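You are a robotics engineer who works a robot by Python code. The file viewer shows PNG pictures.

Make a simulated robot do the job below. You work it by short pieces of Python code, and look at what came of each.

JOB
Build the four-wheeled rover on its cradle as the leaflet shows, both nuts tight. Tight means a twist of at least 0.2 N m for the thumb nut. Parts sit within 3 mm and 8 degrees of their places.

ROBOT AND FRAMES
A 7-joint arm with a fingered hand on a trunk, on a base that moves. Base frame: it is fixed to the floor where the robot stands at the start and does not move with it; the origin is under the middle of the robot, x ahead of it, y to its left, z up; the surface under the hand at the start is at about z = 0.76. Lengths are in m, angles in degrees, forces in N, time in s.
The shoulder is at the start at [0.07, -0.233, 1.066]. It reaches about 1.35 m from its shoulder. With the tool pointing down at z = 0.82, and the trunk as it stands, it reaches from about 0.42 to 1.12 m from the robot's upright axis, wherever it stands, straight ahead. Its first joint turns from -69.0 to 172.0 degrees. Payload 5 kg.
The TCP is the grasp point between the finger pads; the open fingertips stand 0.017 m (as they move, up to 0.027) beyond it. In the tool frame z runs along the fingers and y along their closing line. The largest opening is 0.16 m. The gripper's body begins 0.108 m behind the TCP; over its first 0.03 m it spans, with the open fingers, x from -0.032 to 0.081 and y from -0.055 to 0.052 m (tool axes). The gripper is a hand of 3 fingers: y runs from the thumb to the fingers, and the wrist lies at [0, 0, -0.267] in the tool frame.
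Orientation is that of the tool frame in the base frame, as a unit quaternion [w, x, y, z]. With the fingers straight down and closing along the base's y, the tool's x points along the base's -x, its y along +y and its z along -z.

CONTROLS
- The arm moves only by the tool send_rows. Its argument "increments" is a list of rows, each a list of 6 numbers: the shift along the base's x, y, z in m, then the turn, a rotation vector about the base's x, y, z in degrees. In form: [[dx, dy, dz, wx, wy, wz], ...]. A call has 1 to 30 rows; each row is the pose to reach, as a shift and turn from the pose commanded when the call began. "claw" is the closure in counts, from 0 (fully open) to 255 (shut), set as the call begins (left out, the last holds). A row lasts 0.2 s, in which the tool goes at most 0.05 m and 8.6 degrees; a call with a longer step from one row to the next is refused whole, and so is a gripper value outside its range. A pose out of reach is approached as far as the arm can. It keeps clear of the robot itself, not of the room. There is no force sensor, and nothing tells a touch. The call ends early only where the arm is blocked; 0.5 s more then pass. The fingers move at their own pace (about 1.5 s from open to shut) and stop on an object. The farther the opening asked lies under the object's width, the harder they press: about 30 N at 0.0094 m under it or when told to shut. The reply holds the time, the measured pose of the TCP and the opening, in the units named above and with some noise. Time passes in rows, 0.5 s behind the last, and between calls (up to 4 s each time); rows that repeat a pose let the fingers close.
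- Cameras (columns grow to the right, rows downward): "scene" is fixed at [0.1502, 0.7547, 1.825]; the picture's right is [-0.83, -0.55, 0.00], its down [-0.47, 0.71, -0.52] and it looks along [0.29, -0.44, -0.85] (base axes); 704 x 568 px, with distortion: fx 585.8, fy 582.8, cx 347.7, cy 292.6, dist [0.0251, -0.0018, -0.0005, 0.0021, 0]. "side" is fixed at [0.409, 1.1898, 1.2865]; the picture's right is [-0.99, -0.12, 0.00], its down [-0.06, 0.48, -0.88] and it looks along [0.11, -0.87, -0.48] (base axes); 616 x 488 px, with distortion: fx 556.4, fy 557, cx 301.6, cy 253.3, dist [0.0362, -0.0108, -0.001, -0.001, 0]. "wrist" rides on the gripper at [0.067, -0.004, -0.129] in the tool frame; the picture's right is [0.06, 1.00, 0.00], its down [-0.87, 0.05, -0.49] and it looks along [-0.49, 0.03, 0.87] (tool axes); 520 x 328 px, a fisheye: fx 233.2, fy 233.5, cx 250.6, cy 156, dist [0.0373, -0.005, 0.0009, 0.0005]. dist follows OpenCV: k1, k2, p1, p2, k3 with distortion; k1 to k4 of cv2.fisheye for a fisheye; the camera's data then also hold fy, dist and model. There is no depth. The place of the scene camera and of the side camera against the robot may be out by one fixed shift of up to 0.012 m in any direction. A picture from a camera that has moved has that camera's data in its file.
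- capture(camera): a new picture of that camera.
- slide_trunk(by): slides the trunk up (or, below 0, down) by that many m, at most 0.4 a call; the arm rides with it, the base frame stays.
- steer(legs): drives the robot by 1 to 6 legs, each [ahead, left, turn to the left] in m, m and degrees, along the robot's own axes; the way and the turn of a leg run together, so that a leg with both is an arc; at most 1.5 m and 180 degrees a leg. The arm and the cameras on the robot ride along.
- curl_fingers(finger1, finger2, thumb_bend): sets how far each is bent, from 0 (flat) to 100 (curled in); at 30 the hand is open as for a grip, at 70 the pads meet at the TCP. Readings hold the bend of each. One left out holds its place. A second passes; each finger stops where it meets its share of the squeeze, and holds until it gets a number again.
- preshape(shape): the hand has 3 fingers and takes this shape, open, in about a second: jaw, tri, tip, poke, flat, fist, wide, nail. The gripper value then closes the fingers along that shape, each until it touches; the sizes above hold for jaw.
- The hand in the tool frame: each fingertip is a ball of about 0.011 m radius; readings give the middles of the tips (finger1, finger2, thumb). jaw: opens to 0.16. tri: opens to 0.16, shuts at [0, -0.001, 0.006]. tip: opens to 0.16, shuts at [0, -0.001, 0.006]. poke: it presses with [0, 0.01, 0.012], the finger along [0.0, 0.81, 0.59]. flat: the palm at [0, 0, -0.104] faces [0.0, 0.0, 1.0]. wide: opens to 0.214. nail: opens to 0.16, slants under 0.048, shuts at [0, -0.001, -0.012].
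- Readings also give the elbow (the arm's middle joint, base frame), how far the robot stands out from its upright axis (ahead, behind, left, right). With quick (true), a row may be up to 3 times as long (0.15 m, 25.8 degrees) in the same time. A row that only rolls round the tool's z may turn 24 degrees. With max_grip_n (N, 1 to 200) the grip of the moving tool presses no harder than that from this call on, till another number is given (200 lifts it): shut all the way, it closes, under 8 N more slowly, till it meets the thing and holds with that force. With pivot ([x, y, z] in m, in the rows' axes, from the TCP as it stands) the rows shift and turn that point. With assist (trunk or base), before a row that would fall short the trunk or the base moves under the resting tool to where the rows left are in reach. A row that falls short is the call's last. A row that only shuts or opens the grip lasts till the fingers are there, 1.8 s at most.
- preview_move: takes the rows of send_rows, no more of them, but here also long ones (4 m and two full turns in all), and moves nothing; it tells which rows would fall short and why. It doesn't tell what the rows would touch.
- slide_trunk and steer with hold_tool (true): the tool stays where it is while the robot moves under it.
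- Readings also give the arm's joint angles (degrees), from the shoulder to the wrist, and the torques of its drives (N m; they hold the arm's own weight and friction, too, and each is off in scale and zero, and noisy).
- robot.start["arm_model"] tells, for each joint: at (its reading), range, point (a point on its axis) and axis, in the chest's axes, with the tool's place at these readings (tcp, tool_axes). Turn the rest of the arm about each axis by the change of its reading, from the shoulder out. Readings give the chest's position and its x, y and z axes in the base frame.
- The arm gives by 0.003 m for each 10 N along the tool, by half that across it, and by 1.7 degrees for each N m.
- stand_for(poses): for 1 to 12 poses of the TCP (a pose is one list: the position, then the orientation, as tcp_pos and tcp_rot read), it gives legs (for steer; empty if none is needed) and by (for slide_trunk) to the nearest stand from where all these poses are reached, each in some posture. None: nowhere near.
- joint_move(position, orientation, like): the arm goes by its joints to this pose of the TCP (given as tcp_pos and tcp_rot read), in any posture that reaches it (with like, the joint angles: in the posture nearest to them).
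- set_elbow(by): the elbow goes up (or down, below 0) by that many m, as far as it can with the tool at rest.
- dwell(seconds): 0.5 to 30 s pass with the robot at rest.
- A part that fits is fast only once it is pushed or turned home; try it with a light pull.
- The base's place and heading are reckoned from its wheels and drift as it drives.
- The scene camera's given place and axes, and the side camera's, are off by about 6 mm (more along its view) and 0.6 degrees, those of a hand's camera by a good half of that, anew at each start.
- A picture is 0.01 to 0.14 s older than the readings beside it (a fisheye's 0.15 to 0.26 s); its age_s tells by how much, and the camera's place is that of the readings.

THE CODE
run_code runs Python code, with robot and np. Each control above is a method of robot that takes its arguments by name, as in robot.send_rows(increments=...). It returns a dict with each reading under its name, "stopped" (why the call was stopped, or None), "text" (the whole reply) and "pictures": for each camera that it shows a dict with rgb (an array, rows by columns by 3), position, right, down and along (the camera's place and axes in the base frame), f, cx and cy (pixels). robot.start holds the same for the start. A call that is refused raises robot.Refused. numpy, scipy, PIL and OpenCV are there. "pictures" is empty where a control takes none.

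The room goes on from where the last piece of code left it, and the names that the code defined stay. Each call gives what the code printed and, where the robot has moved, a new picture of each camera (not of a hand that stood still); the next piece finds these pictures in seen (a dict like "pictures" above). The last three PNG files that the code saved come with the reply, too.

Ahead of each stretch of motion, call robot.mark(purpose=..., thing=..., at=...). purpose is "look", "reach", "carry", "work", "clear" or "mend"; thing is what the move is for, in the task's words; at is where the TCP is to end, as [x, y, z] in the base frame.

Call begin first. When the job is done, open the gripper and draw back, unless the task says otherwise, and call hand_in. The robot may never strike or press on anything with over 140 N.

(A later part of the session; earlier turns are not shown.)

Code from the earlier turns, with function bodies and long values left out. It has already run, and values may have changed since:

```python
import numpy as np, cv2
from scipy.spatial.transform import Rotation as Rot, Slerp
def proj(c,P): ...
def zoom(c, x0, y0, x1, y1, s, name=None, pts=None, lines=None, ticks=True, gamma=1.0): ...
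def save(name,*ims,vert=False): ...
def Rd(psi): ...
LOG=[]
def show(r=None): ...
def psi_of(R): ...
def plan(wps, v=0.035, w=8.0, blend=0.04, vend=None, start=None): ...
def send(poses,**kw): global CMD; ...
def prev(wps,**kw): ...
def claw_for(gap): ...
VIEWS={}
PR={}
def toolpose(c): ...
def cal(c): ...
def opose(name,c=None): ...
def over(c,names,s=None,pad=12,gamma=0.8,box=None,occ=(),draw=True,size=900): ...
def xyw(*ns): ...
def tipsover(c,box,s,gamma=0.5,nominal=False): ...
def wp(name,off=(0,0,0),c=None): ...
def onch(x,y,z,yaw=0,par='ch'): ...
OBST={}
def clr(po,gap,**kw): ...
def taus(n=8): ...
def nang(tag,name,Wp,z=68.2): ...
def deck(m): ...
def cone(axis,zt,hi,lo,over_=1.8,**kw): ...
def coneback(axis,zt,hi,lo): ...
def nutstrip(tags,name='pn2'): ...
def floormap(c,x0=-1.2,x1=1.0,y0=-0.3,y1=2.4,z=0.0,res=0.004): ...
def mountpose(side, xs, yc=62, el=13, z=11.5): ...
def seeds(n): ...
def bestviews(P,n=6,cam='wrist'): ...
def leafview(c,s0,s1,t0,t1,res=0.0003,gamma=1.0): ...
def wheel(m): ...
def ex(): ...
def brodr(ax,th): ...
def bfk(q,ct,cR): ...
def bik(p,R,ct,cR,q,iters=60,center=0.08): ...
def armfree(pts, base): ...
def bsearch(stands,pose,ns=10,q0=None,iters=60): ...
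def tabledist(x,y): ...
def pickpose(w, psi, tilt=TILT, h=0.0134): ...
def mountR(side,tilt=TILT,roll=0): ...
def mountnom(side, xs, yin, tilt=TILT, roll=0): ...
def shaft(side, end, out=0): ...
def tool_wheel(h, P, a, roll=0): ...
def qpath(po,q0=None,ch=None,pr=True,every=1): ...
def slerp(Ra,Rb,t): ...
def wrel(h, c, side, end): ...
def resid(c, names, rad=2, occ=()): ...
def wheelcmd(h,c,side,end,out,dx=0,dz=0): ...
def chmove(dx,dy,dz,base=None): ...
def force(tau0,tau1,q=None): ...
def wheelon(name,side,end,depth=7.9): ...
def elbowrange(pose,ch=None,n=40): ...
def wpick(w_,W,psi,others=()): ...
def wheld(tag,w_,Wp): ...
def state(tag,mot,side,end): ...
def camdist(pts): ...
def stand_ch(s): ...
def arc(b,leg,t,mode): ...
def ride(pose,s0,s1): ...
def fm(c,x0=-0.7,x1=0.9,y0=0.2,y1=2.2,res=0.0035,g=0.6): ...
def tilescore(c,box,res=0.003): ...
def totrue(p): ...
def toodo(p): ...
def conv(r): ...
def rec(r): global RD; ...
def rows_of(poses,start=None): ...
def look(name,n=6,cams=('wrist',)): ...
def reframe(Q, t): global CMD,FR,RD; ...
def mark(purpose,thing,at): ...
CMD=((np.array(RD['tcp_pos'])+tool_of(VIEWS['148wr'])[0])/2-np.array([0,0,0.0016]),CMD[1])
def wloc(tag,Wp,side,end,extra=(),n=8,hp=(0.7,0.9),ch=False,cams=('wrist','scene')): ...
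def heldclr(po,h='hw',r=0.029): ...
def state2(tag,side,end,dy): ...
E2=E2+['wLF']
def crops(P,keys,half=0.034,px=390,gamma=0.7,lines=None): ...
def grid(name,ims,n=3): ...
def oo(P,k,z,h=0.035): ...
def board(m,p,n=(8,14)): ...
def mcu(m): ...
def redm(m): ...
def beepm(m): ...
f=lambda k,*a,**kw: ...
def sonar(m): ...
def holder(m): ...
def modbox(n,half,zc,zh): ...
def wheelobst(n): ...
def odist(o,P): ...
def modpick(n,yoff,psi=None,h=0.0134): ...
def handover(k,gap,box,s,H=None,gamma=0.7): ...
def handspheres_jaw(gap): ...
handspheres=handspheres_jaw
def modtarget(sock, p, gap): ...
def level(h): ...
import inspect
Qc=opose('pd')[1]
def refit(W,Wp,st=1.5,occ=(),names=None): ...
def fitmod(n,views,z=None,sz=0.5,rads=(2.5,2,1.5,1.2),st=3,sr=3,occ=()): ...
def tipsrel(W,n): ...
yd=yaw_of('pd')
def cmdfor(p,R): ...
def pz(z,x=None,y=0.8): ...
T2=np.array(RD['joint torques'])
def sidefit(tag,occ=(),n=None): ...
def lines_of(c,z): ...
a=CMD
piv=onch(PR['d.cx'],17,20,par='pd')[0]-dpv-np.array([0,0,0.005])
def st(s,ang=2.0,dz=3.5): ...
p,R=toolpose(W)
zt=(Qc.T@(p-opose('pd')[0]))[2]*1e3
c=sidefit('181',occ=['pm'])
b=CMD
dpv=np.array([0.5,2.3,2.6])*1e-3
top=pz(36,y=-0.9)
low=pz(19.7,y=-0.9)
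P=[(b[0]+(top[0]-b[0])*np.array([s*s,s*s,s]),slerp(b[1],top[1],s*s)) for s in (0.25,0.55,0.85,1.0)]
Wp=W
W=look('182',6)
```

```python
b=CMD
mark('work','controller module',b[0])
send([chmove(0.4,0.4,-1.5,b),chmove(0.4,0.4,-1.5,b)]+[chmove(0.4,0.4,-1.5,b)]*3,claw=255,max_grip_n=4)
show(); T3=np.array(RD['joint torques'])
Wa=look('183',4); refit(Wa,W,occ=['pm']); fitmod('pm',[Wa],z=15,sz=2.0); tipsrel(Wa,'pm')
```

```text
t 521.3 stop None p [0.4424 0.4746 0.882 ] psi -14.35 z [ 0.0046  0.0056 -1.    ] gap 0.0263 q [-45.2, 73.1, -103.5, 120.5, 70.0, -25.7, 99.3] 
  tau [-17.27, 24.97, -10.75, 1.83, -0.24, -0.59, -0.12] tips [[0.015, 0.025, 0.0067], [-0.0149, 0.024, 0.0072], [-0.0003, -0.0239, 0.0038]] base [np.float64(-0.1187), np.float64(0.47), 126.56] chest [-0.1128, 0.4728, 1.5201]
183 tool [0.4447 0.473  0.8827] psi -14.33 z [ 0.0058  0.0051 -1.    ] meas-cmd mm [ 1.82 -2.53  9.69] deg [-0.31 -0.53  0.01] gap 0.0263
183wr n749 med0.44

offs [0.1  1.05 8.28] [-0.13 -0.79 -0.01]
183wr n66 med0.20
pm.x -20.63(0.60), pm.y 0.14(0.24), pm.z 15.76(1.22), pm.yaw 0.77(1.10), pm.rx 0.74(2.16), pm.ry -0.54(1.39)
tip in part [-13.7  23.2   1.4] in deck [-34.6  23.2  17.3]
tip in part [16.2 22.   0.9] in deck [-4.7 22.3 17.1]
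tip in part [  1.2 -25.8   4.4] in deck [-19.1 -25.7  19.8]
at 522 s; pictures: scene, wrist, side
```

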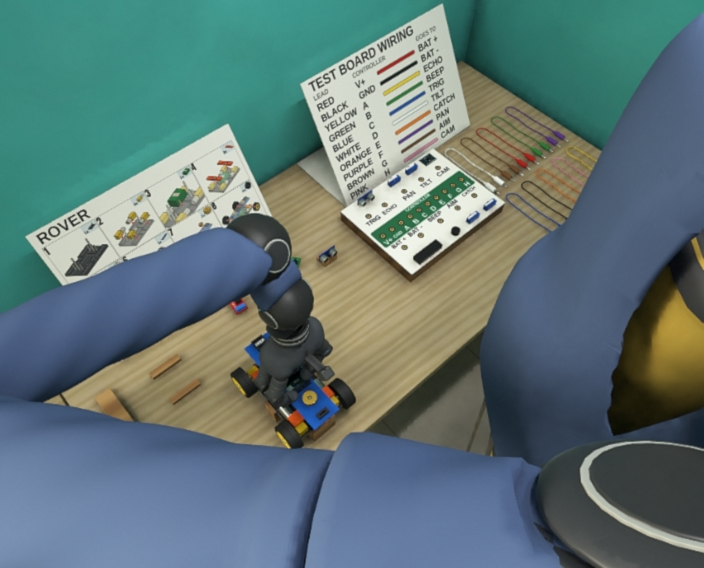

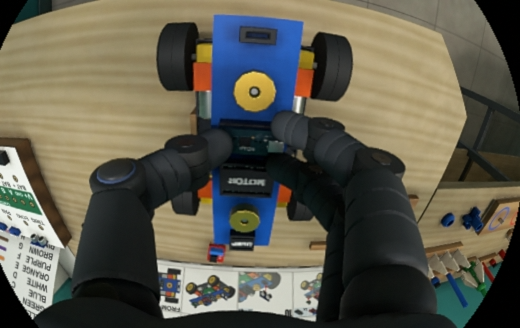

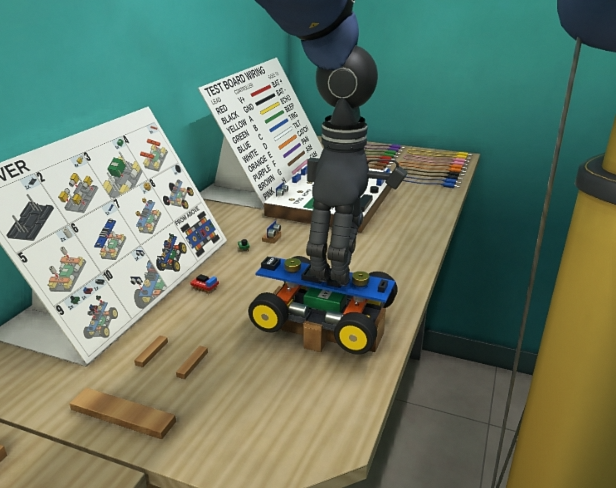

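```python
print(force(np.array(W['rd']['joint torques']),T3))
S=look('183',10,('side','scene'))
c=sidefit('183',occ=['pm'])
save('a.png',tipsover(Wa,(190,95,310,185),7.5),zoom(Wa,190,95,310,185,7.5,gamma=0.5),vert=True)
save('b.png',tipsover(c,(305,245,360,295),14),zoom(VIEWS['182si'],305,245,360,295,14,gamma=0.5))
print([ (k,round(psi_of(VIEWS[k]['rd']['cmd'][1])),VIEWS[k]['rd']['finger_gap'],VIEWS[k]['rd']['shape']) for k in VIEWS if k.endswith('si') and 'cmd' in VIEWS[k]['rd']])
```

```text
[  1.6   0.5 -18.6]
183si n950 med0.25

[('3si', 70, 0.16, 'jaw'), ('4si', 83, 0.0838, 'jaw'), ('6si', 83, 0.0563, 'jaw'), ('7si', 75, 0.0552, 'jaw'), ('8si', 76, 0.0552, 'jaw'), ('9si', 76, 0.0553, 'jaw'), ('10si', 76, 0.0683, 'jaw'), ('11si', 109, 0.0773, 'jaw'), ('13si', 76, 0.055, 'jaw'), ('14asi', 77, 0.055, 'jaw'), ('15si', 77, 0.055, 'jaw'), ('16si', 77, 0.0556, 'jaw'), ('17si', -116, 0.0722, 'jaw'), ('19si', -103, 0.0544, 'jaw'), ('20si', -102, 0.0553, 'jaw'), ('21si', -85, 0.072, 'jaw'), ('23si', -105, 0.0567, 'jaw'), ('24si', -104, 0.0564, 'jaw'), ('26si', -104, 0.0475, 'nail'), ('27si', 17, 0.0647, 'fingers'), ('29si', 16, 0.0383, 'fingers'), ('30si', -32, 0.0386, 'fingers'), ('31si', -33, 0.0386, 'fingers'), ('32si', -33, 0.0473, 'fingers'), ('33si', 73, 0.0197, 'nail'), ('34si', 74, 0.0197, 'nail'), ('35si', 74, 0.0157, 'nail'), ('36si', 74, 0.0143, 'nail'), ('37si', 75, 0.0132, 'nail'), ('38si', 75, 0.0132, 'nail'), ('39si', 75, 0.0132, 'nail'), ('40si', 75, 0.0133, 'nail'), ('41si', 75, 0.0133, 'nail'), ('42si', 75, 0.0137, 'nail'), ('43si', 101, 0.0233, 'nail'), ('45si', 101, 0.0145, 'nail'), ('46si', 75, 0.0144, 'nail'), ('47asi', 75, 0.0144, 'nail'), ('48si', 75, 0.0144, 'nail'), ('49si', 75, 0.0144, 'nail'), ('50si', 75, 0.0203, 'nail'), ('51si', 75, 0.0198, 'jaw'),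 ('53si', 75, 0.005, 'jaw'), ('54si', 118, 0.0049, 'jaw'), ('55si', 118, 0.005, 'jaw'), ('56si', 118, 0.005, 'jaw'), ('57si', 118, 0.005, 'jaw'), ('58si', 118, 0.021, 'jaw'), ('59si', 11, 0.0206, 'jaw'), ('62si', 0, 0.0044, 'jaw'), ('63si', 0, 0.0044, 'jaw'), ('64si', 0, 0.0035, 'jaw'), ('65si', -15, 0.0722, 'jaw'), ('66si', -15, 0.0722, 'jaw'), ('67si', -15, 0.0512, 'jaw'), ('68si', -15, 0.0512, 'jaw'), ('69si', -15, 0.0512, 'jaw'), ('70si', -15, 0.0515, 'jaw'), ('71si', 100, 0.028, 'jaw'), ('74si', -105, 0.0158, 'jaw'), ('75si', -105, 0.0158, 'jaw'), ('76si', -105, 0.0158, 'jaw'), ('77si', -105, 0.0158, 'jaw'), ('78si', -105, 0.0204, 'jaw'), ('79si', -45, 0.0127, 'jaw'), ('80si', -80, 0.0224, 'jaw'), ('81si', -80, 0.0224, 'jaw'), ('82si', -80, 0.0184, 'jaw'), ('83si', -80, 0.0195, 'jaw'), ('84si', -80, 0.0206, 'jaw'), ('86si', -80, 0.0072, 'jaw'), ('87si', 12, 0.007, 'jaw'), ('88si', 4, 0.024, 'jaw'), ('90si', -14, 0.0169, 'jaw'), ('91si', -22, 0.0123, 'jaw'), ('92si', 2, 0.0237, 'jaw'), ('93si', -16, 0.0096, 'jaw'), ('94si', -16, 0.025, 'jaw'), ('95si', -173, 0.0259, 'jaw'), ('96si', -172, 0.0259, 'jaw'), ('98si', -98, 0.0149, 'jaw'), ('99si', -98, 0.0149, 'jaw'), ('100si', -98, 0.0149, 'jaw'), ('101si', -98, 0.0153, 'jaw'), ('102si', -118, 0.0157, 'jaw'), ('103si', -94, 0.0212, 'jaw'), ('104si', -94, 0.0188, 'jaw'), ('105si', -94, 0.0077, 'jaw'), ('106si', -94, 0.0056, 'jaw'), ('107si', -94, 0.0067, 'jaw'), ('108si', -94, 0.0208, 'jaw'), ('109si', -94, 0.0203, 'jaw'), ('110si', -4, 0.0371, 'fingers'), ('111si', -4, 0.0275, 'fingers'), ('112si', -19, 0.0248, 'fingers'), ('113si', -29, 0.0251, 'fingers'), ('114si', -43, 0.0186, 'fingers'), ('115si', -6, 0.0422, 'fingers'), ('116si', -6, 0.0209, 'fingers'), ('117si', -30, 0.0208, 'fingers'), ('118si', -16, 0.0244, 'jaw'),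 ('119si', -16, 0.01, 'jaw'), ('120si', -29, 0.01, 'jaw'), ('121si', -35, 0.0095, 'jaw'), ('122si', -16, 0.0229, 'jaw'), ('123si', -34, 0.0155, 'jaw'), ('124si', -34, 0.0224, 'jaw'), ('125si', -10, 0.0775, 'jaw'), ('126si', -10, 0.0487, 'jaw'), ('127si', -106, 0.0483, 'jaw'), ('128si', -107, 0.0483, 'jaw'), ('129si', -106, 0.0483, 'jaw'), ('130si', -106, 0.0483, 'jaw'), ('131si', -106, 0.0486, 'jaw'), ('132si', -106, 0.0486, 'jaw'), ('133si', -106, 0.0487, 'jaw'), ('134si', -106, 0.0484, 'jaw'), ('135si', -106, 0.0485, 'jaw'), ('136si', -105, 0.0754, 'jaw'), ('139si', -106, 0.0483, 'jaw'), ('140si', -107, 0.0483, 'jaw'), ('141si', -107, 0.049, 'jaw'), ('142si', -107, 0.049, 'jaw'), ('143si', -107, 0.0491, 'jaw'), ('144si', -107, 0.0755, 'jaw'), ('145si', -30, 0.0758, 'jaw'), ('148si', 71, 0.0494, 'jaw'), ('149si', 74, 0.0493, 'jaw'), ('161si', -3, 0.0757, 'jaw'), ('171si', 4, 0.0463, 'jaw'), ('173si', 5, 0.0372, 'jaw'), ('174si', -13, 0.0232, 'jaw'), ('175si', -13, 0.0232, 'jaw'), ('176si', -13, 0.0328, 'fingers'), ('177si', -13, 0.0329, 'fingers'), ('178si', -13, 0.0328, 'fingers'), ('179si', -14, 0.014, 'jaw'), ('179bsi', -14, 0.014, 'jaw'), ('180si', -14, 0.0144, 'jaw'), ('181si', -14, 0.0123, 'jaw'), ('182si', -14, 0.0468, 'jaw'), ('183si', -14, 0.0263, 'jaw')]
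at 522 s; pictures: a.png, b.png
```

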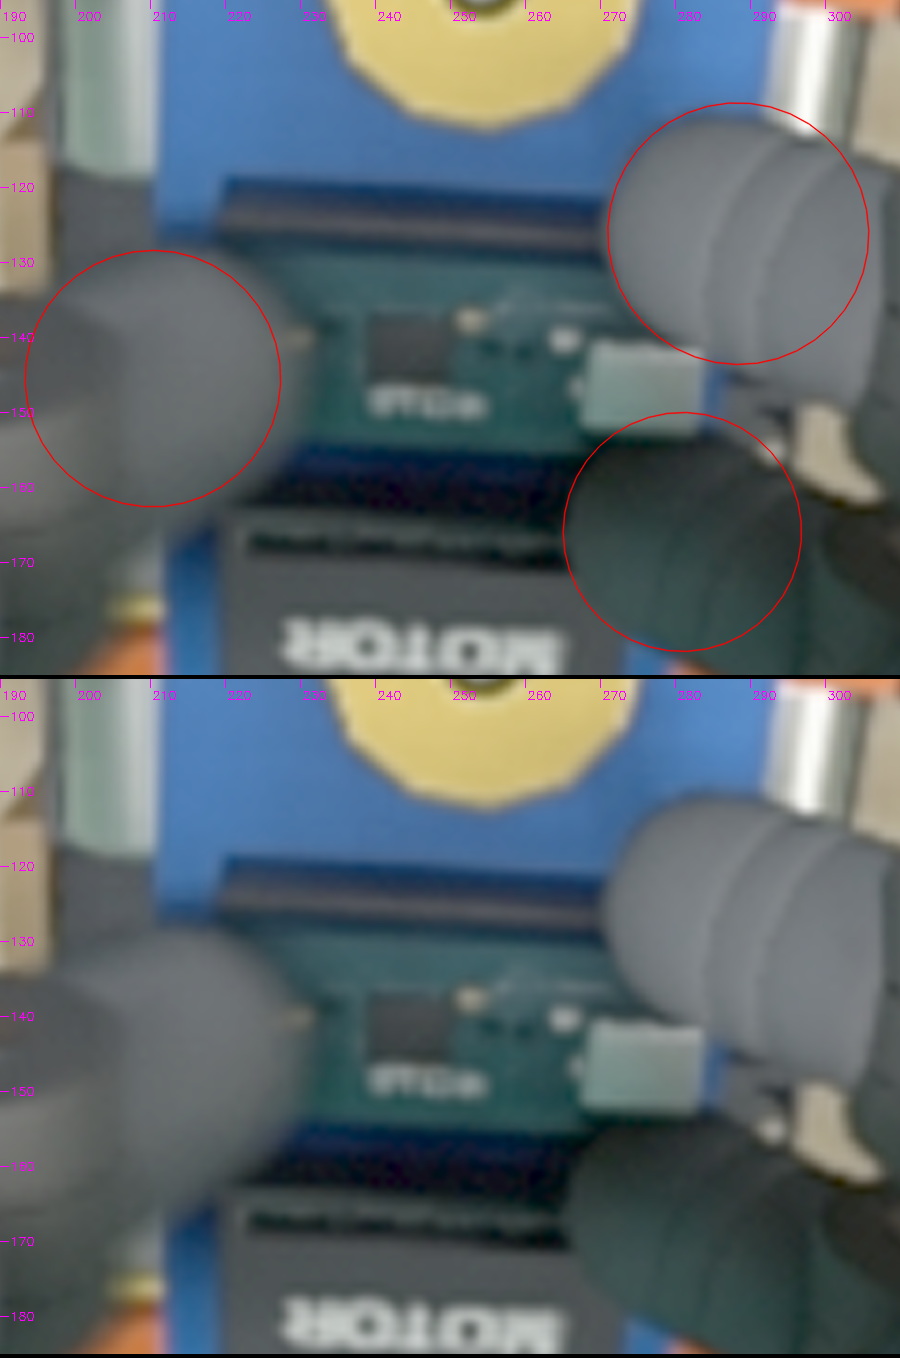

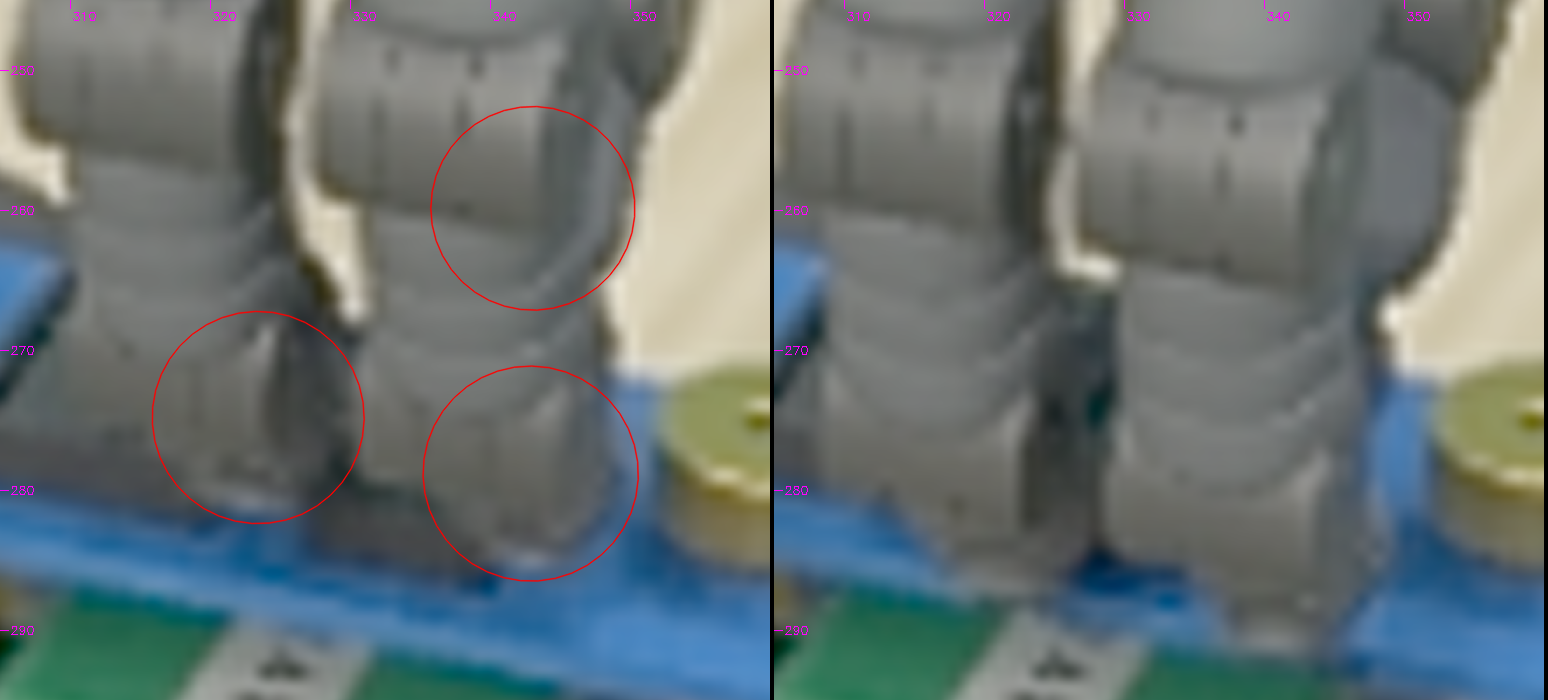

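```python
r=robot.capture(camera='wrist'); print({k:v for k,v in r.items() if k not in('pictures','text')})
print(r['text'])
```

```text
(cam, n=8)
{'stopped': None, 'taken': ''}
taken
at 522 s; pictures: none, as the robot has not moved
```

```python
print({k:v for k,v in r['pictures']['wrist'].items() if k!='rgb'})
Wb=look('184',8); look('184',10,('side','scene')); refit(Wb,Wa,occ=['pm']); fitmod('pm',[Wb],z=15,sz=2.0); tipsrel(Wb,'pm')
c=sidefit('184',occ=['pm'])
save('a.png',tipsover(Wb,(190,95,310,185),7.5),zoom(Wb,190,95,310,185,7.5,gamma=0.5),vert=True)
ims=[]
for k in ['149si','148si','10si']:
    cc=VIEWS[k]; p=cc['rd']['cmd'][0]; uv=proj(cc,p); ims.append(zoom(cc,uv[0]-45,uv[1]-40,uv[0]+45,uv[1]+25,7,gamma=0.5))
save('b.png',*ims[:2])
```

```text
{'position': array([0.3755, 0.4595, 1.0116]), 'right': array([0.2415, 0.9704, 0.005 ]), 'down': array([ 0.8425, -0.2123,  0.4953]), 'along': array([ 0.4817, -0.1153, -0.8687]), 'f': 233.2, 'cx': 250.6, 'cy': 156.0, 'fy': 233.5, 'dist': array([ 0.0373, -0.005 ,  0.0009,  0.0005]), 'model': 'fisheye', 'age_s': 0.19}
184 tool [0.4447 0.473  0.8827] psi -14.33 z [ 0.0058  0.0051 -1.    ] meas-cmd mm [ 1.82 -2.53  9.69] deg [-0.31 -0.53  0.01] gap 0.0263
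184wr n752 med0.42

offs [0.18 1.11 8.64] [-0.17 -0.74 -0.06]
184wr n64 med0.21
pm.x -20.61(0.55), pm.y 0.19(0.22), pm.z 15.56(1.14), pm.yaw 0.45(1.12), pm.rx 0.93(2.19), pm.ry -0.72(1.46)
tip in part [-13.7  23.2   1.9] in deck [-34.5  23.3  17.7]
tip in part [16.2 22.1  1.3] in deck [-4.6 22.4 17.4]
tip in part [  1.4 -25.7   5. ] in deck [-19.1 -25.6  20.2]
184si n952 med0.25
at 522 s; pictures: a.png, b.png
```

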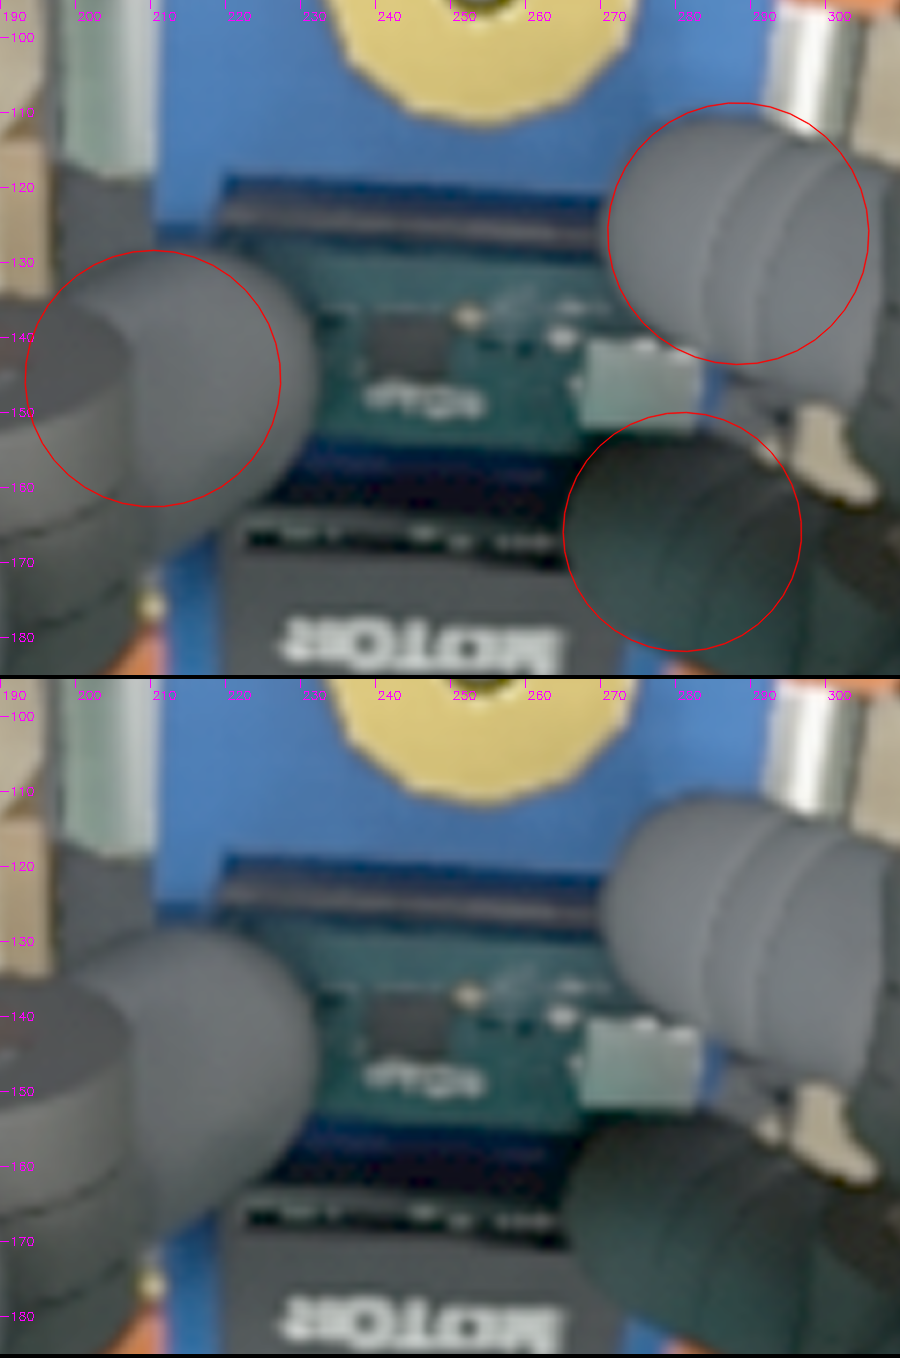

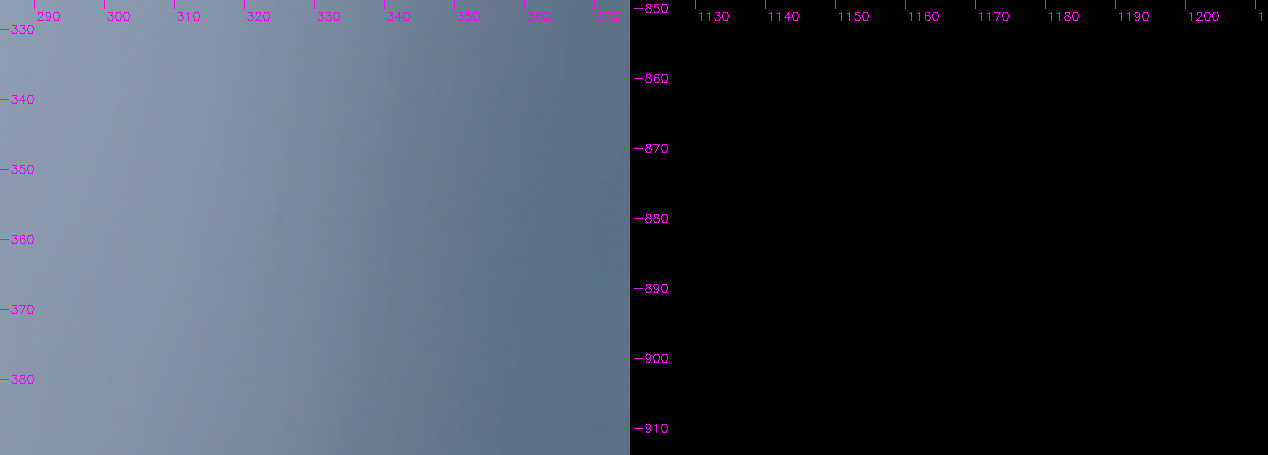

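```python
ims=[]
ks=['10si','51si','53si','26si','33si','78si','127si','136si']
for k in ks:
    cc=VIEWS[k]; w=VIEWS.get(k[:-2]+'wr')
    p,R=toolpose(w); uv=proj(cal(cc),p)
    im=tipsover(cc,(uv[0]-42,uv[1]-32,uv[0]+42,uv[1]+24),5.5,gamma=0.45).copy()
    cv2.putText(im,k+' '+w['rd']['shape']+' %.3f'%w['rd']['finger_gap'],(40,295),0,0.6,(255,0,255),1); ims.append(im[:305,:460])
    print(k,w['rd']['fingertips'],np.round(p,3),np.round(R[:,2],2))
save('a.png',np.vstack([np.hstack(ims[0:3]),np.hstack(ims[3:6]),np.hstack(ims[6:8]+[ims[7]*0])]))
```

```text
10si [[0.0153, 0.0453, 0.0074], [-0.0148, 0.045, 0.0072], [0.0004, -0.0461, 0.0048]] [0.407 0.449 0.901] [ 0. -0. -1.]
51si [[0.015, 0.0214, 0.0071], [-0.015, 0.0199, 0.0057], [0.0, -0.0218, 0.0047]] [0.657 0.268 0.818] [-0.  0. -1.]
53si [[0.0153, 0.0107, 0.005], [-0.0149, 0.0127, 0.0058], [-0.0001, -0.0139, 0.0037]] [0.659 0.267 0.816] [ 0. -0. -1.]
26si [[0.0145, 0.0333, -0.0121], [-0.0148, 0.0329, -0.0117], [0.0002, -0.0347, -0.0124]] [0.517 0.496 0.906] [-0. -0. -1.]
33si [[0.0146, 0.0201, -0.0105], [-0.0147, 0.0217, -0.0117], [0.0005, -0.0214, -0.0122]] [0.715 0.501 0.792] [ 0.05 -0.01 -1.  ]
78si [[0.0155, 0.0204, 0.0066], [-0.0155, 0.0199, 0.0071], [-0.0002, -0.0214, 0.0048]] [0.407 0.486 0.884] [-0.  0. -1.]
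127si [[0.0148, 0.0351, 0.0067], [-0.015, 0.0358, 0.0064], [0.0, -0.034, 0.0049]] [0.486 0.309 0.818] [ 0.27  0.94 -0.19]
136si [[0.0156, 0.0485, 0.0055], [-0.0148, 0.0479, 0.0069], [-0.0001, -0.0508, 0.0055]] [ 0.492 -0.489  0.807] [-0.05 -0.16 -0.99]
at 522 s; pictures: a.png
```

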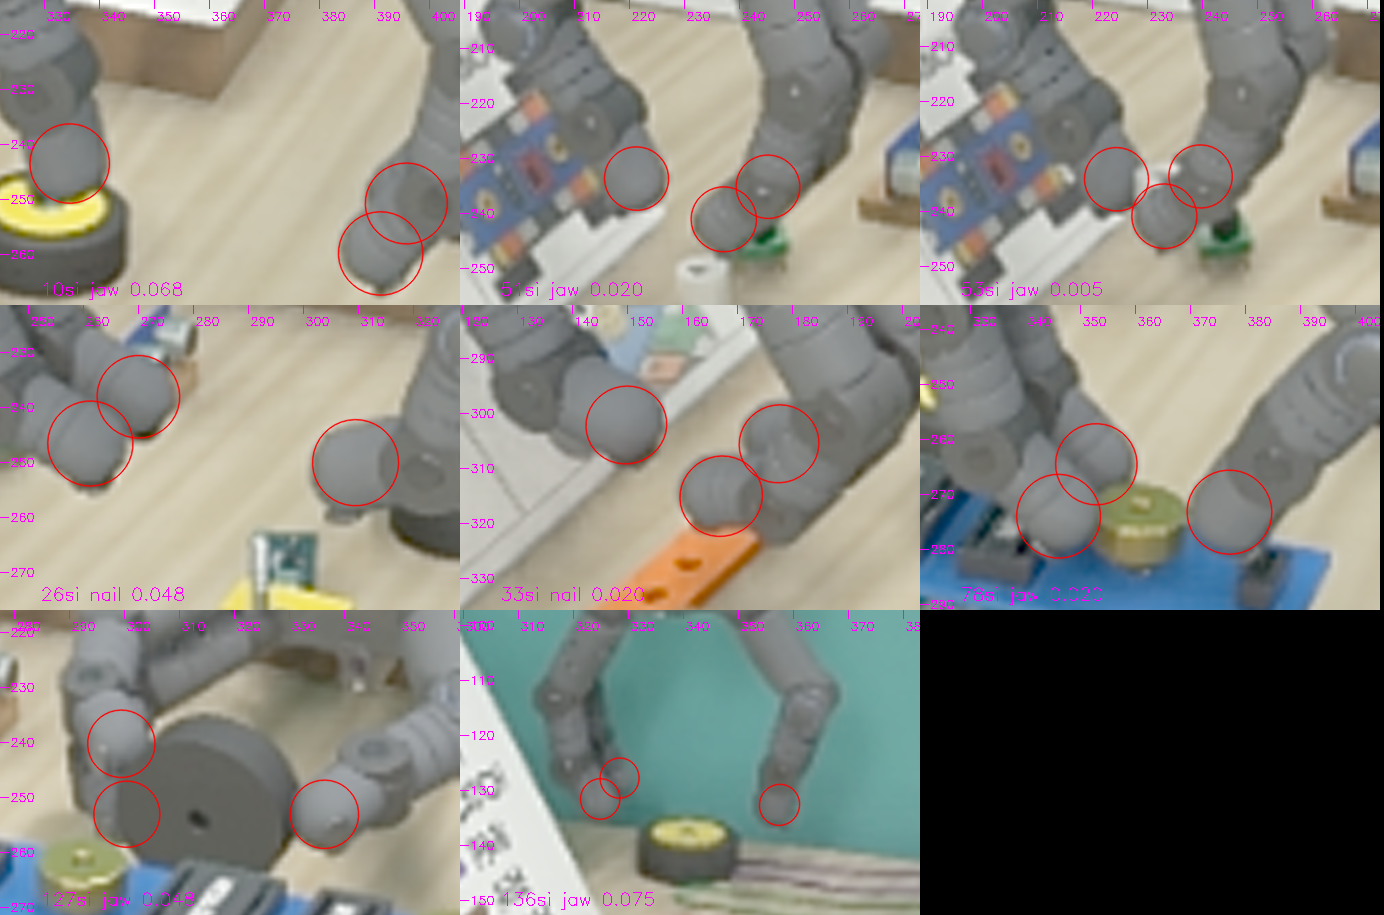

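```python
c7=sidefit('177',occ=['pm']); c2=sidefit('182',occ=['pm']); c1=VIEWS['181si']
ims=[tipsover(x,(308,252,356,294),9.5,gamma=0.42) for x in (c7,c2,VIEWS['184si'])]
ims2=[tipsover(VIEWS[k],(190,100,320,185),3.5,gamma=0.5) for k in ('177wr','182wr','184wr')]
save('a.png',*ims); save('b.png',*ims2)
P=onch(PR['d.cx'],0,15,par='pd')[0]
save('c.png',*crops(P,['175sc','184sc'],half=0.05,px=600,gamma=0.55))
```

```text
177si n964 med0.20

182si n916 med0.20
at 522 s; pictures: a.png, b.png, c.png
```

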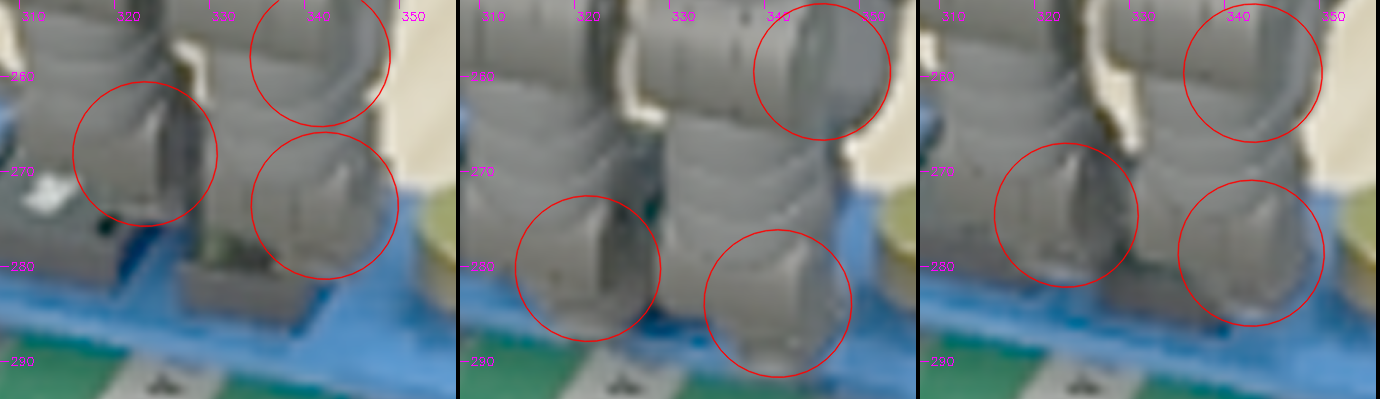

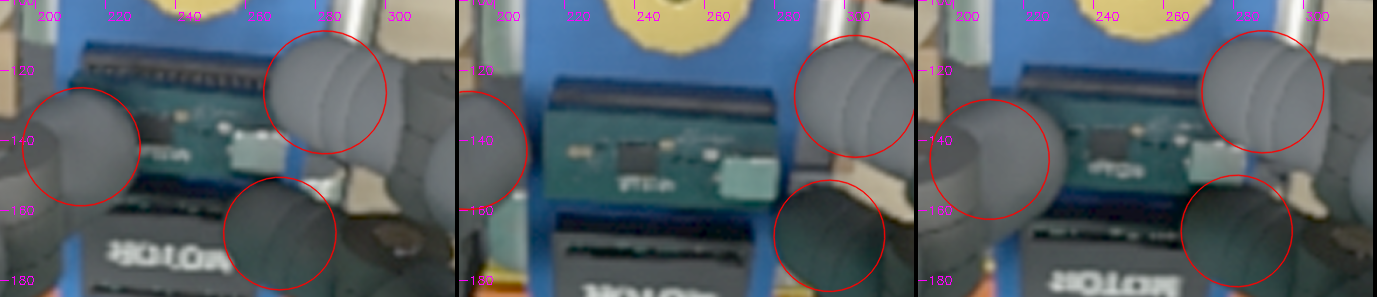

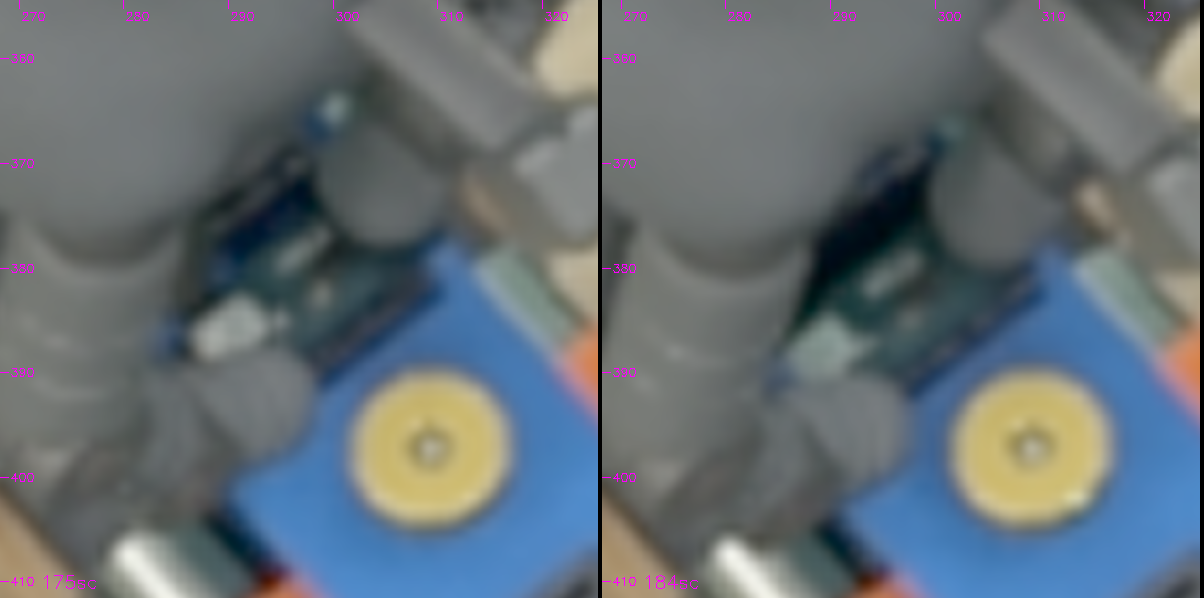

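```python
b=CMD
mark('work','controller module',b[0])
send([b,b],claw=claw_for(0.046),max_grip_n=30)
show()
send([b,b],claw=claw_for(0.0372),max_grip_n=6)
show(); T3=np.array(RD['joint torques'])
Wc=look('185',6); refit(Wc,W,occ=['pm']); fitmod('pm',[Wc],z=15,sz=2.0); tipsrel(Wc,'pm')
save('a.png',tipsover(Wc,(190,95,310,185),7.5))
```

```text
t 523.4 stop None p [0.4419 0.4749 0.8762] psi -14.46 z [ 0.0006  0.006  -1.    ] gap 0.0456 q [-44.8, 73.0, -103.3, 120.2, 69.3, -25.8, 99.9] 
  tau [-24.23, 26.54, -16.14, 6.4, -0.07, -0.12, -0.19] tips [[0.0151, 0.0331, 0.0061], [-0.0153, 0.0342, 0.0062], [0.0001, -0.0363, 0.0054]] base [np.float64(-0.1187), np.float64(0.47), 126.56] chest [-0.1097, 0.4726, 1.521]
t 525.1 stop None p [0.4407 0.4743 0.8797] psi -14.35 z [ 0.0006  0.006  -1.    ] gap 0.0367 q [-45.0, 73.1, -103.4, 120.3, 69.5, -25.6, 99.7] 
  tau [-18.93, 27.13, -12.32, 2.98, 0.45, -0.53, -0.13] tips [[0.0155, 0.026, 0.0048], [-0.0148, 0.0269, 0.0048], [-0.0001, -0.0287, 0.0036]] base [np.float64(-0.1187), np.float64(0.47), 126.56] chest [-0.1114, 0.4719, 1.5218]
185 tool [0.4435 0.4753 0.8779] psi -14.33 z [ 0.0024  0.0046 -1.    ] meas-cmd mm [ 0.65 -0.23  4.87] deg [-0.34 -0.34  0.  ] gap 0.0367
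185wr n767 med0.39

offs [-0.32  2.19  5.54] [-0.45 -0.52 -0.14]
185wr n76 med0.18
pm.x -20.65(0.56), pm.y -0.20(0.21), pm.z 15.59(1.11), pm.yaw 0.39(1.07), pm.rx 1.47(2.13), pm.ry -0.64(1.23)
tip in part [-15.   25.5   0.3] in deck [-35.8  25.2  16.4]
tip in part [15.3 26.3  0.1] in deck [-5.5 26.1 16.5]
tip in part [  0.4 -29.2   2.6] in deck [-20.  -29.5  17.4]
at 525 s; pictures: scene, wrist, side, a.png
```

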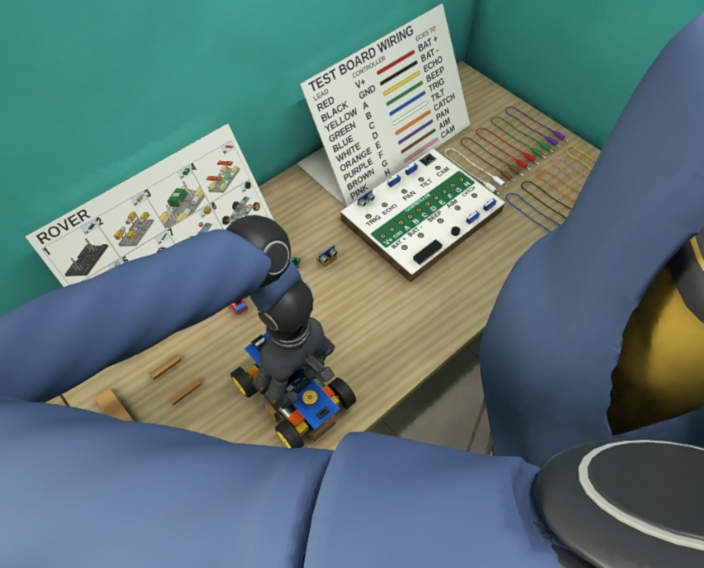

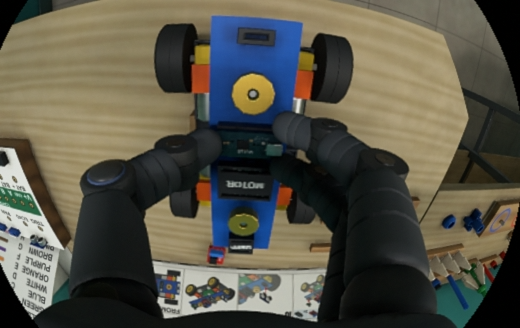

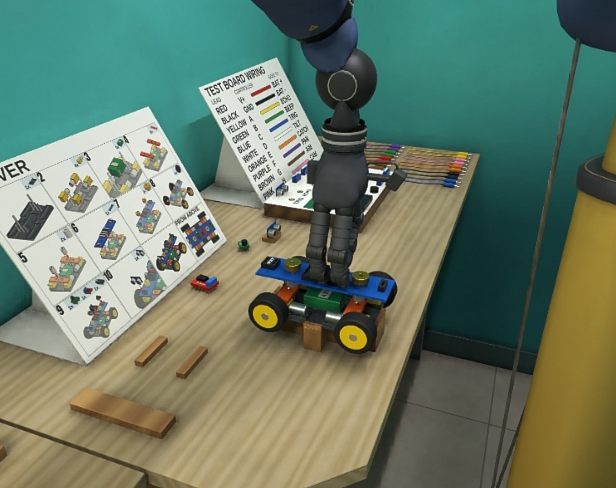

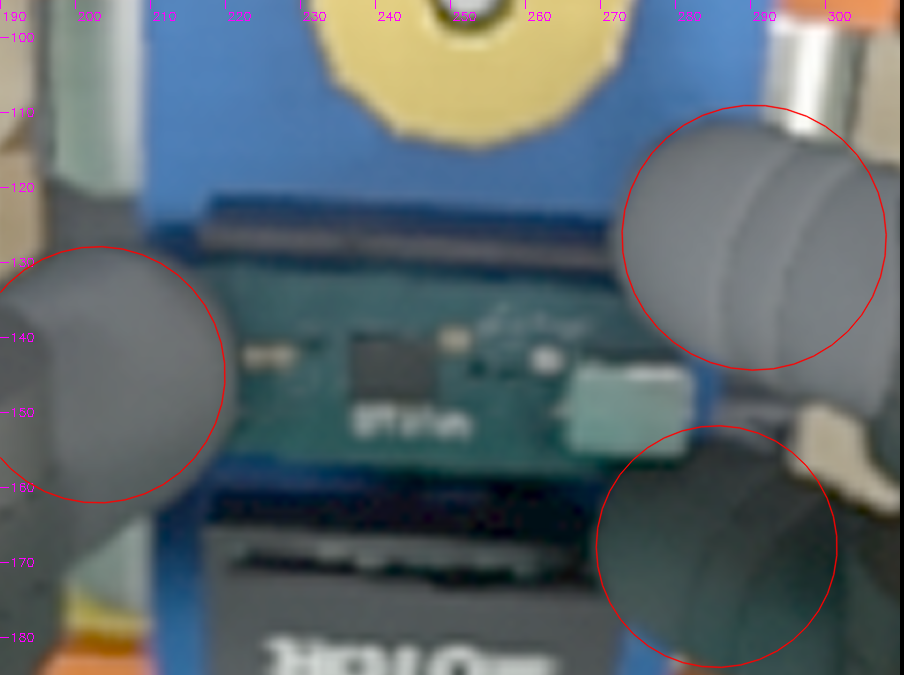

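```python
w3=VIEWS['173wr']; w2=VIEWS['172wr']
save('a.png',tipsover(w2,(190,100,320,185),6),tipsover(w3,(190,100,320,185),6))
p,R=toolpose(w3); tb,Rb=opose('mcu')
for t in w3['rd']['fingertips']: print(np.round(Rb.T@(p+R@np.array(t)-tb)*1e3,1))
print(opose('mcu')[0],opose('hm',w3)[0],PR['tz'])
cc=VIEWS['173si']; uv=proj(cal(cc),tb)
save('b.png',tipsover(cc,(uv[0]-30,uv[1]-30,uv[0]+30,uv[1]+20),12,gamma=0.45))
print(force(np.array(LOG[-2]['joint torques']),np.array(LOG[-1]['joint torques'])))
```

```text
[-14.8  25.1   1.2]
[15.6 26.   1. ]
[  0.2 -33.1   2.9]
[0.526 0.307 0.773] [0.5254 0.3037 0.7728] 760.7269646380278
[  1.4   2.1 -11.6]
at 525 s; pictures: a.png, b.png
```

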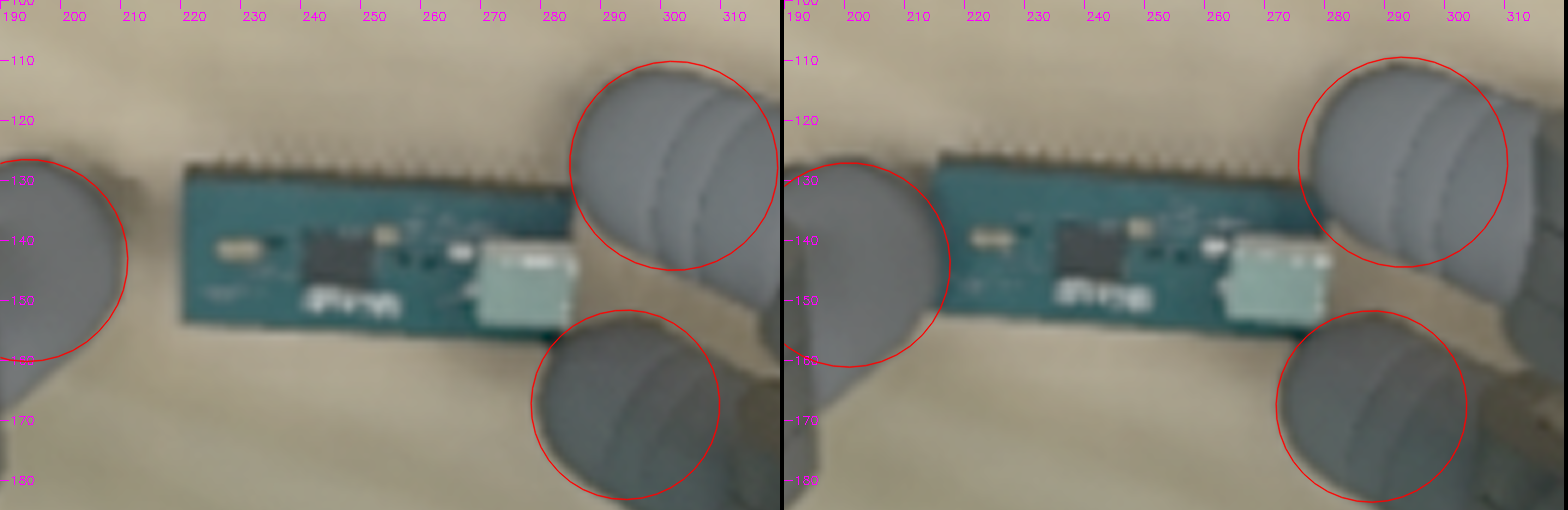

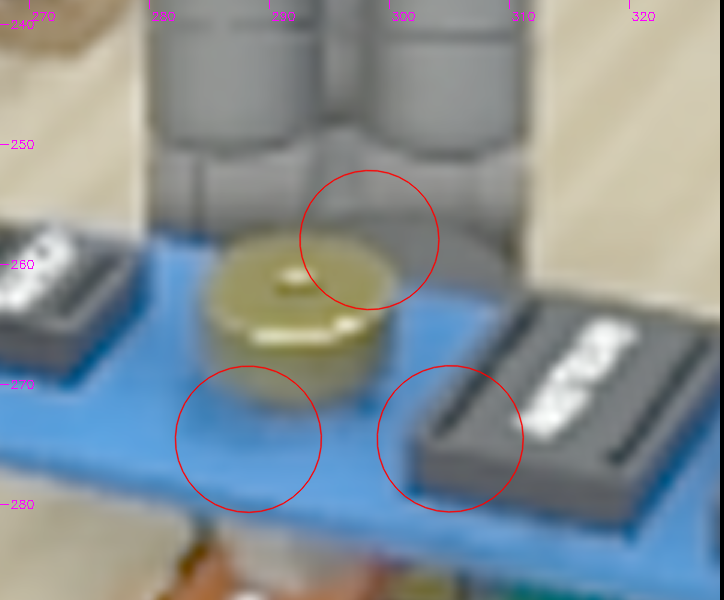

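```python
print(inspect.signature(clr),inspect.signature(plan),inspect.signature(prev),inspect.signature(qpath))
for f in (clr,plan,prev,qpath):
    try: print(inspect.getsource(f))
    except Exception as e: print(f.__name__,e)
print(OBST.keys() if isinstance(OBST,dict) else [o[0] for o in OBST])
pr,Rr=modpick('red',1.0,h=0.0125); print(pr,psi_of(Rr))
for g in (0.046,0.049,0.052):
    print(g,clr((pr,Rr),g,skip=('red',)),clr((pr+[0,0,0.035],Rr),g,skip=('red',)))
```

```text
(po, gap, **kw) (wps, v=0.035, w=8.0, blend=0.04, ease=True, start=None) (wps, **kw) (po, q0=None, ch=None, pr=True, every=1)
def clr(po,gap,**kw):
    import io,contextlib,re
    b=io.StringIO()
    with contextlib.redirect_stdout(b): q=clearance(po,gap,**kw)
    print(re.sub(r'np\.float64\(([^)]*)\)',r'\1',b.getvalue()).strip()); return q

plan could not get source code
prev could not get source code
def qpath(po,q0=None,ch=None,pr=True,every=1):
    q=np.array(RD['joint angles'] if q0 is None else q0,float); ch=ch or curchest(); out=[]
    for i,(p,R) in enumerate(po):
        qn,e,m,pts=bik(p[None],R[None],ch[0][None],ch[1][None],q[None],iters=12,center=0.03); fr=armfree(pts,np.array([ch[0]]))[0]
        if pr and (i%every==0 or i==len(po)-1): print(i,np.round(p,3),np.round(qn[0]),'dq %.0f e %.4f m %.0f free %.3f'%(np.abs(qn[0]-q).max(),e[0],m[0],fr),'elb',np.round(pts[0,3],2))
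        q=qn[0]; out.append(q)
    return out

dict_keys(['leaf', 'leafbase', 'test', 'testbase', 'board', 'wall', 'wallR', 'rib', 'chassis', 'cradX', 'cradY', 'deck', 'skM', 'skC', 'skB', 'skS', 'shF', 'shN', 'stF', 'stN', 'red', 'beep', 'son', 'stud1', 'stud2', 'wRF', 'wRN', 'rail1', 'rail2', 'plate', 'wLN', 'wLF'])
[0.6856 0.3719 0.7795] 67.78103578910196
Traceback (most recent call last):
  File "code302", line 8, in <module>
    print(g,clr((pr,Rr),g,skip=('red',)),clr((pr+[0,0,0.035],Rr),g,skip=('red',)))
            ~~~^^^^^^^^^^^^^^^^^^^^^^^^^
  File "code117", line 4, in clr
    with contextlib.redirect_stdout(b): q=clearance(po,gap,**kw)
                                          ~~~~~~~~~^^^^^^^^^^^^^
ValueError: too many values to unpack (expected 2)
at 525 s; pictures: none, as the robot has not moved
```

```python
for g in (0.046,0.049,0.052):
    print('gap',g); clr([(pr,Rr),(pr+[0,0,0.015],Rr),(pr+[0,0,0.035],Rr)],g,skip=('red',))
print(OBST['leaf'],OBST['leafbase'])
# how the red board's pose was measured: latest views
print(xyw('red'))
P=wp('red'); save('a.png',*crops(P,['184si','184sc','182wr'],half=0.05,px=420))
```

```text
gap 0.046
{'leaf': (-2.1, 0, 49), 'leafbase': (-0.9, 0, 49)} rows 3 ik err 0.0000 margin (15.2, 2, array([ -50.,   60., -109.,   80.,   69.,  -15.,   45.])) q end [ -50.   60. -109.   80.   69.  -15.   45.]
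gap 0.049
{'leaf': (-3.6, 0, 49), 'leafbase': (-1.7, 0, 49)} rows 3 ik err 0.0000 margin (15.2, 2, array([ -50.,   60., -109.,   80.,   69.,  -15.,   45.])) q end [ -50.   60. -109.   80.   69.  -15.   45.]
gap 0.052
{'leaf': (-4.4, 0, 49), 'leafbase': (-2.0, 0, 49)} rows 3 ik err 0.0000 margin (15.2, 2, array([ -50.,   60., -109.,   80.,   69.,  -15.,   45.])) q end [ -50.   60. -109.   80.   69.  -15.   45.]
('r', array([0.6857, 0.1966, 0.7652]), array([ 0.1085,  0.4054, -0.0019]), array([ 0.1458, -0.0397,  0.2587])) ('r', array([0.6857, 0.1966, 0.762 ]), array([0.1085, 0.4054, 0.    ]), array([ 0.1806, -0.0484,  0.    ]))
['red.x', 'red.y', 'red.yaw']
at 525 s; pictures: a.png
```

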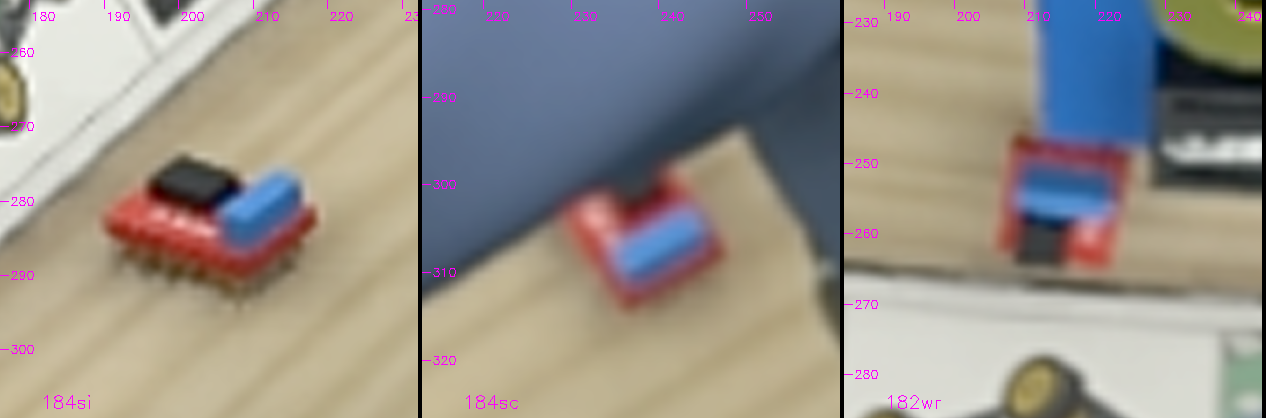

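```python
pr,Rr=modpick('red',-1.5,h=0.0125)
S=handspheres(0.047); Pw=pr+S[:,:3]@Rr.T
d=np.array([odist(OBST['leaf'],Pw[i:i+1])[0]-S[i,3] for i in range(len(S))]) if True else None
print([(int(i),round(float(d[i])*1e3,1)) for i in np.argsort(d)[:6]])
dpv=np.array([0.4,2.1,2.3])*1e-3; dRv=Rot.from_rotvec(np.radians([-0.1,-0.3,-0.3])).as_matrix()
hov=cmdfor(pr+np.array([-0.003,0.001,0.032]),Rr)
b=CMD
wps=[(b[0]+[0,0,0.03],b[1]),(np.array([0.50,0.455,0.925]),Rd(5)),(np.array([0.63,0.39,0.895]),Rd(55)),(hov[0]+[-0.004,0.002,0.03],hov[1]),hov]
po=plan(wps,v=0.035,w=8)
print(len(po)); clr(po[2:],0.047); qpath(po,every=4); print(prev(wps))
```

```text
[(49, -0.2), (24, 3.3), (25, 3.8), (26, 4.3), (27, 4.3), (28, 5.2)]
17
{'leaf': (16.9, 14, 49), 'leafbase': (28.4, 14, 49), 'deck': (29.5, 6, 0), 'skB': (22.7, 6, 0), 'red': (13.9, 14, 24), 'stud2': (23.4, 4, 0)} rows 15 ik err 0.0000 margin (9.8, 6, array([ -51.,   69., -109.,  102.,   74.,  -17.,   57.])) q end [ -51.   60. -106.   80.   68.  -15.   45.]
0 [0.443 0.476 0.885] [ -45.   74. -104.  121.   70.  -25.  100.] dq 1 e 0.0000 m 14 free 0.349 elb [0.54 0.86 1.39]
4 [0.515 0.447 0.92 ] [ -48.   74. -109.  114.   74.  -19.   80.] dq 6 e 0.0000 m 10 free 0.348 elb [0.55 0.85 1.4 ]
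8 [0.595 0.408 0.903] [ -50.   69. -110.  101.   75.  -17.   57.] dq 5 e 0.0000 m 9 free 0.266 elb [0.56 0.82 1.38]
12 [0.674 0.374 0.837] [ -50.   62. -109.   83.   71.  -15.   43.] dq 5 e 0.0000 m 13 free 0.176 elb [0.56 0.76 1.34]
16 [0.68  0.372 0.809] [ -50.   60. -108.   80.   68.  -15.   45.] dq 0 e 0.0000 m 16 free 0.156 elb [0.56 0.75 1.33]
every row is in reach
fingertips at the last pose, as now bent (base frame): [[0.641, 0.327, 0.807], [0.653, 0.355, 0.807], [0.696, 0.318, 0.808]]
at 525 s; pictures: scene, wrist, side
```

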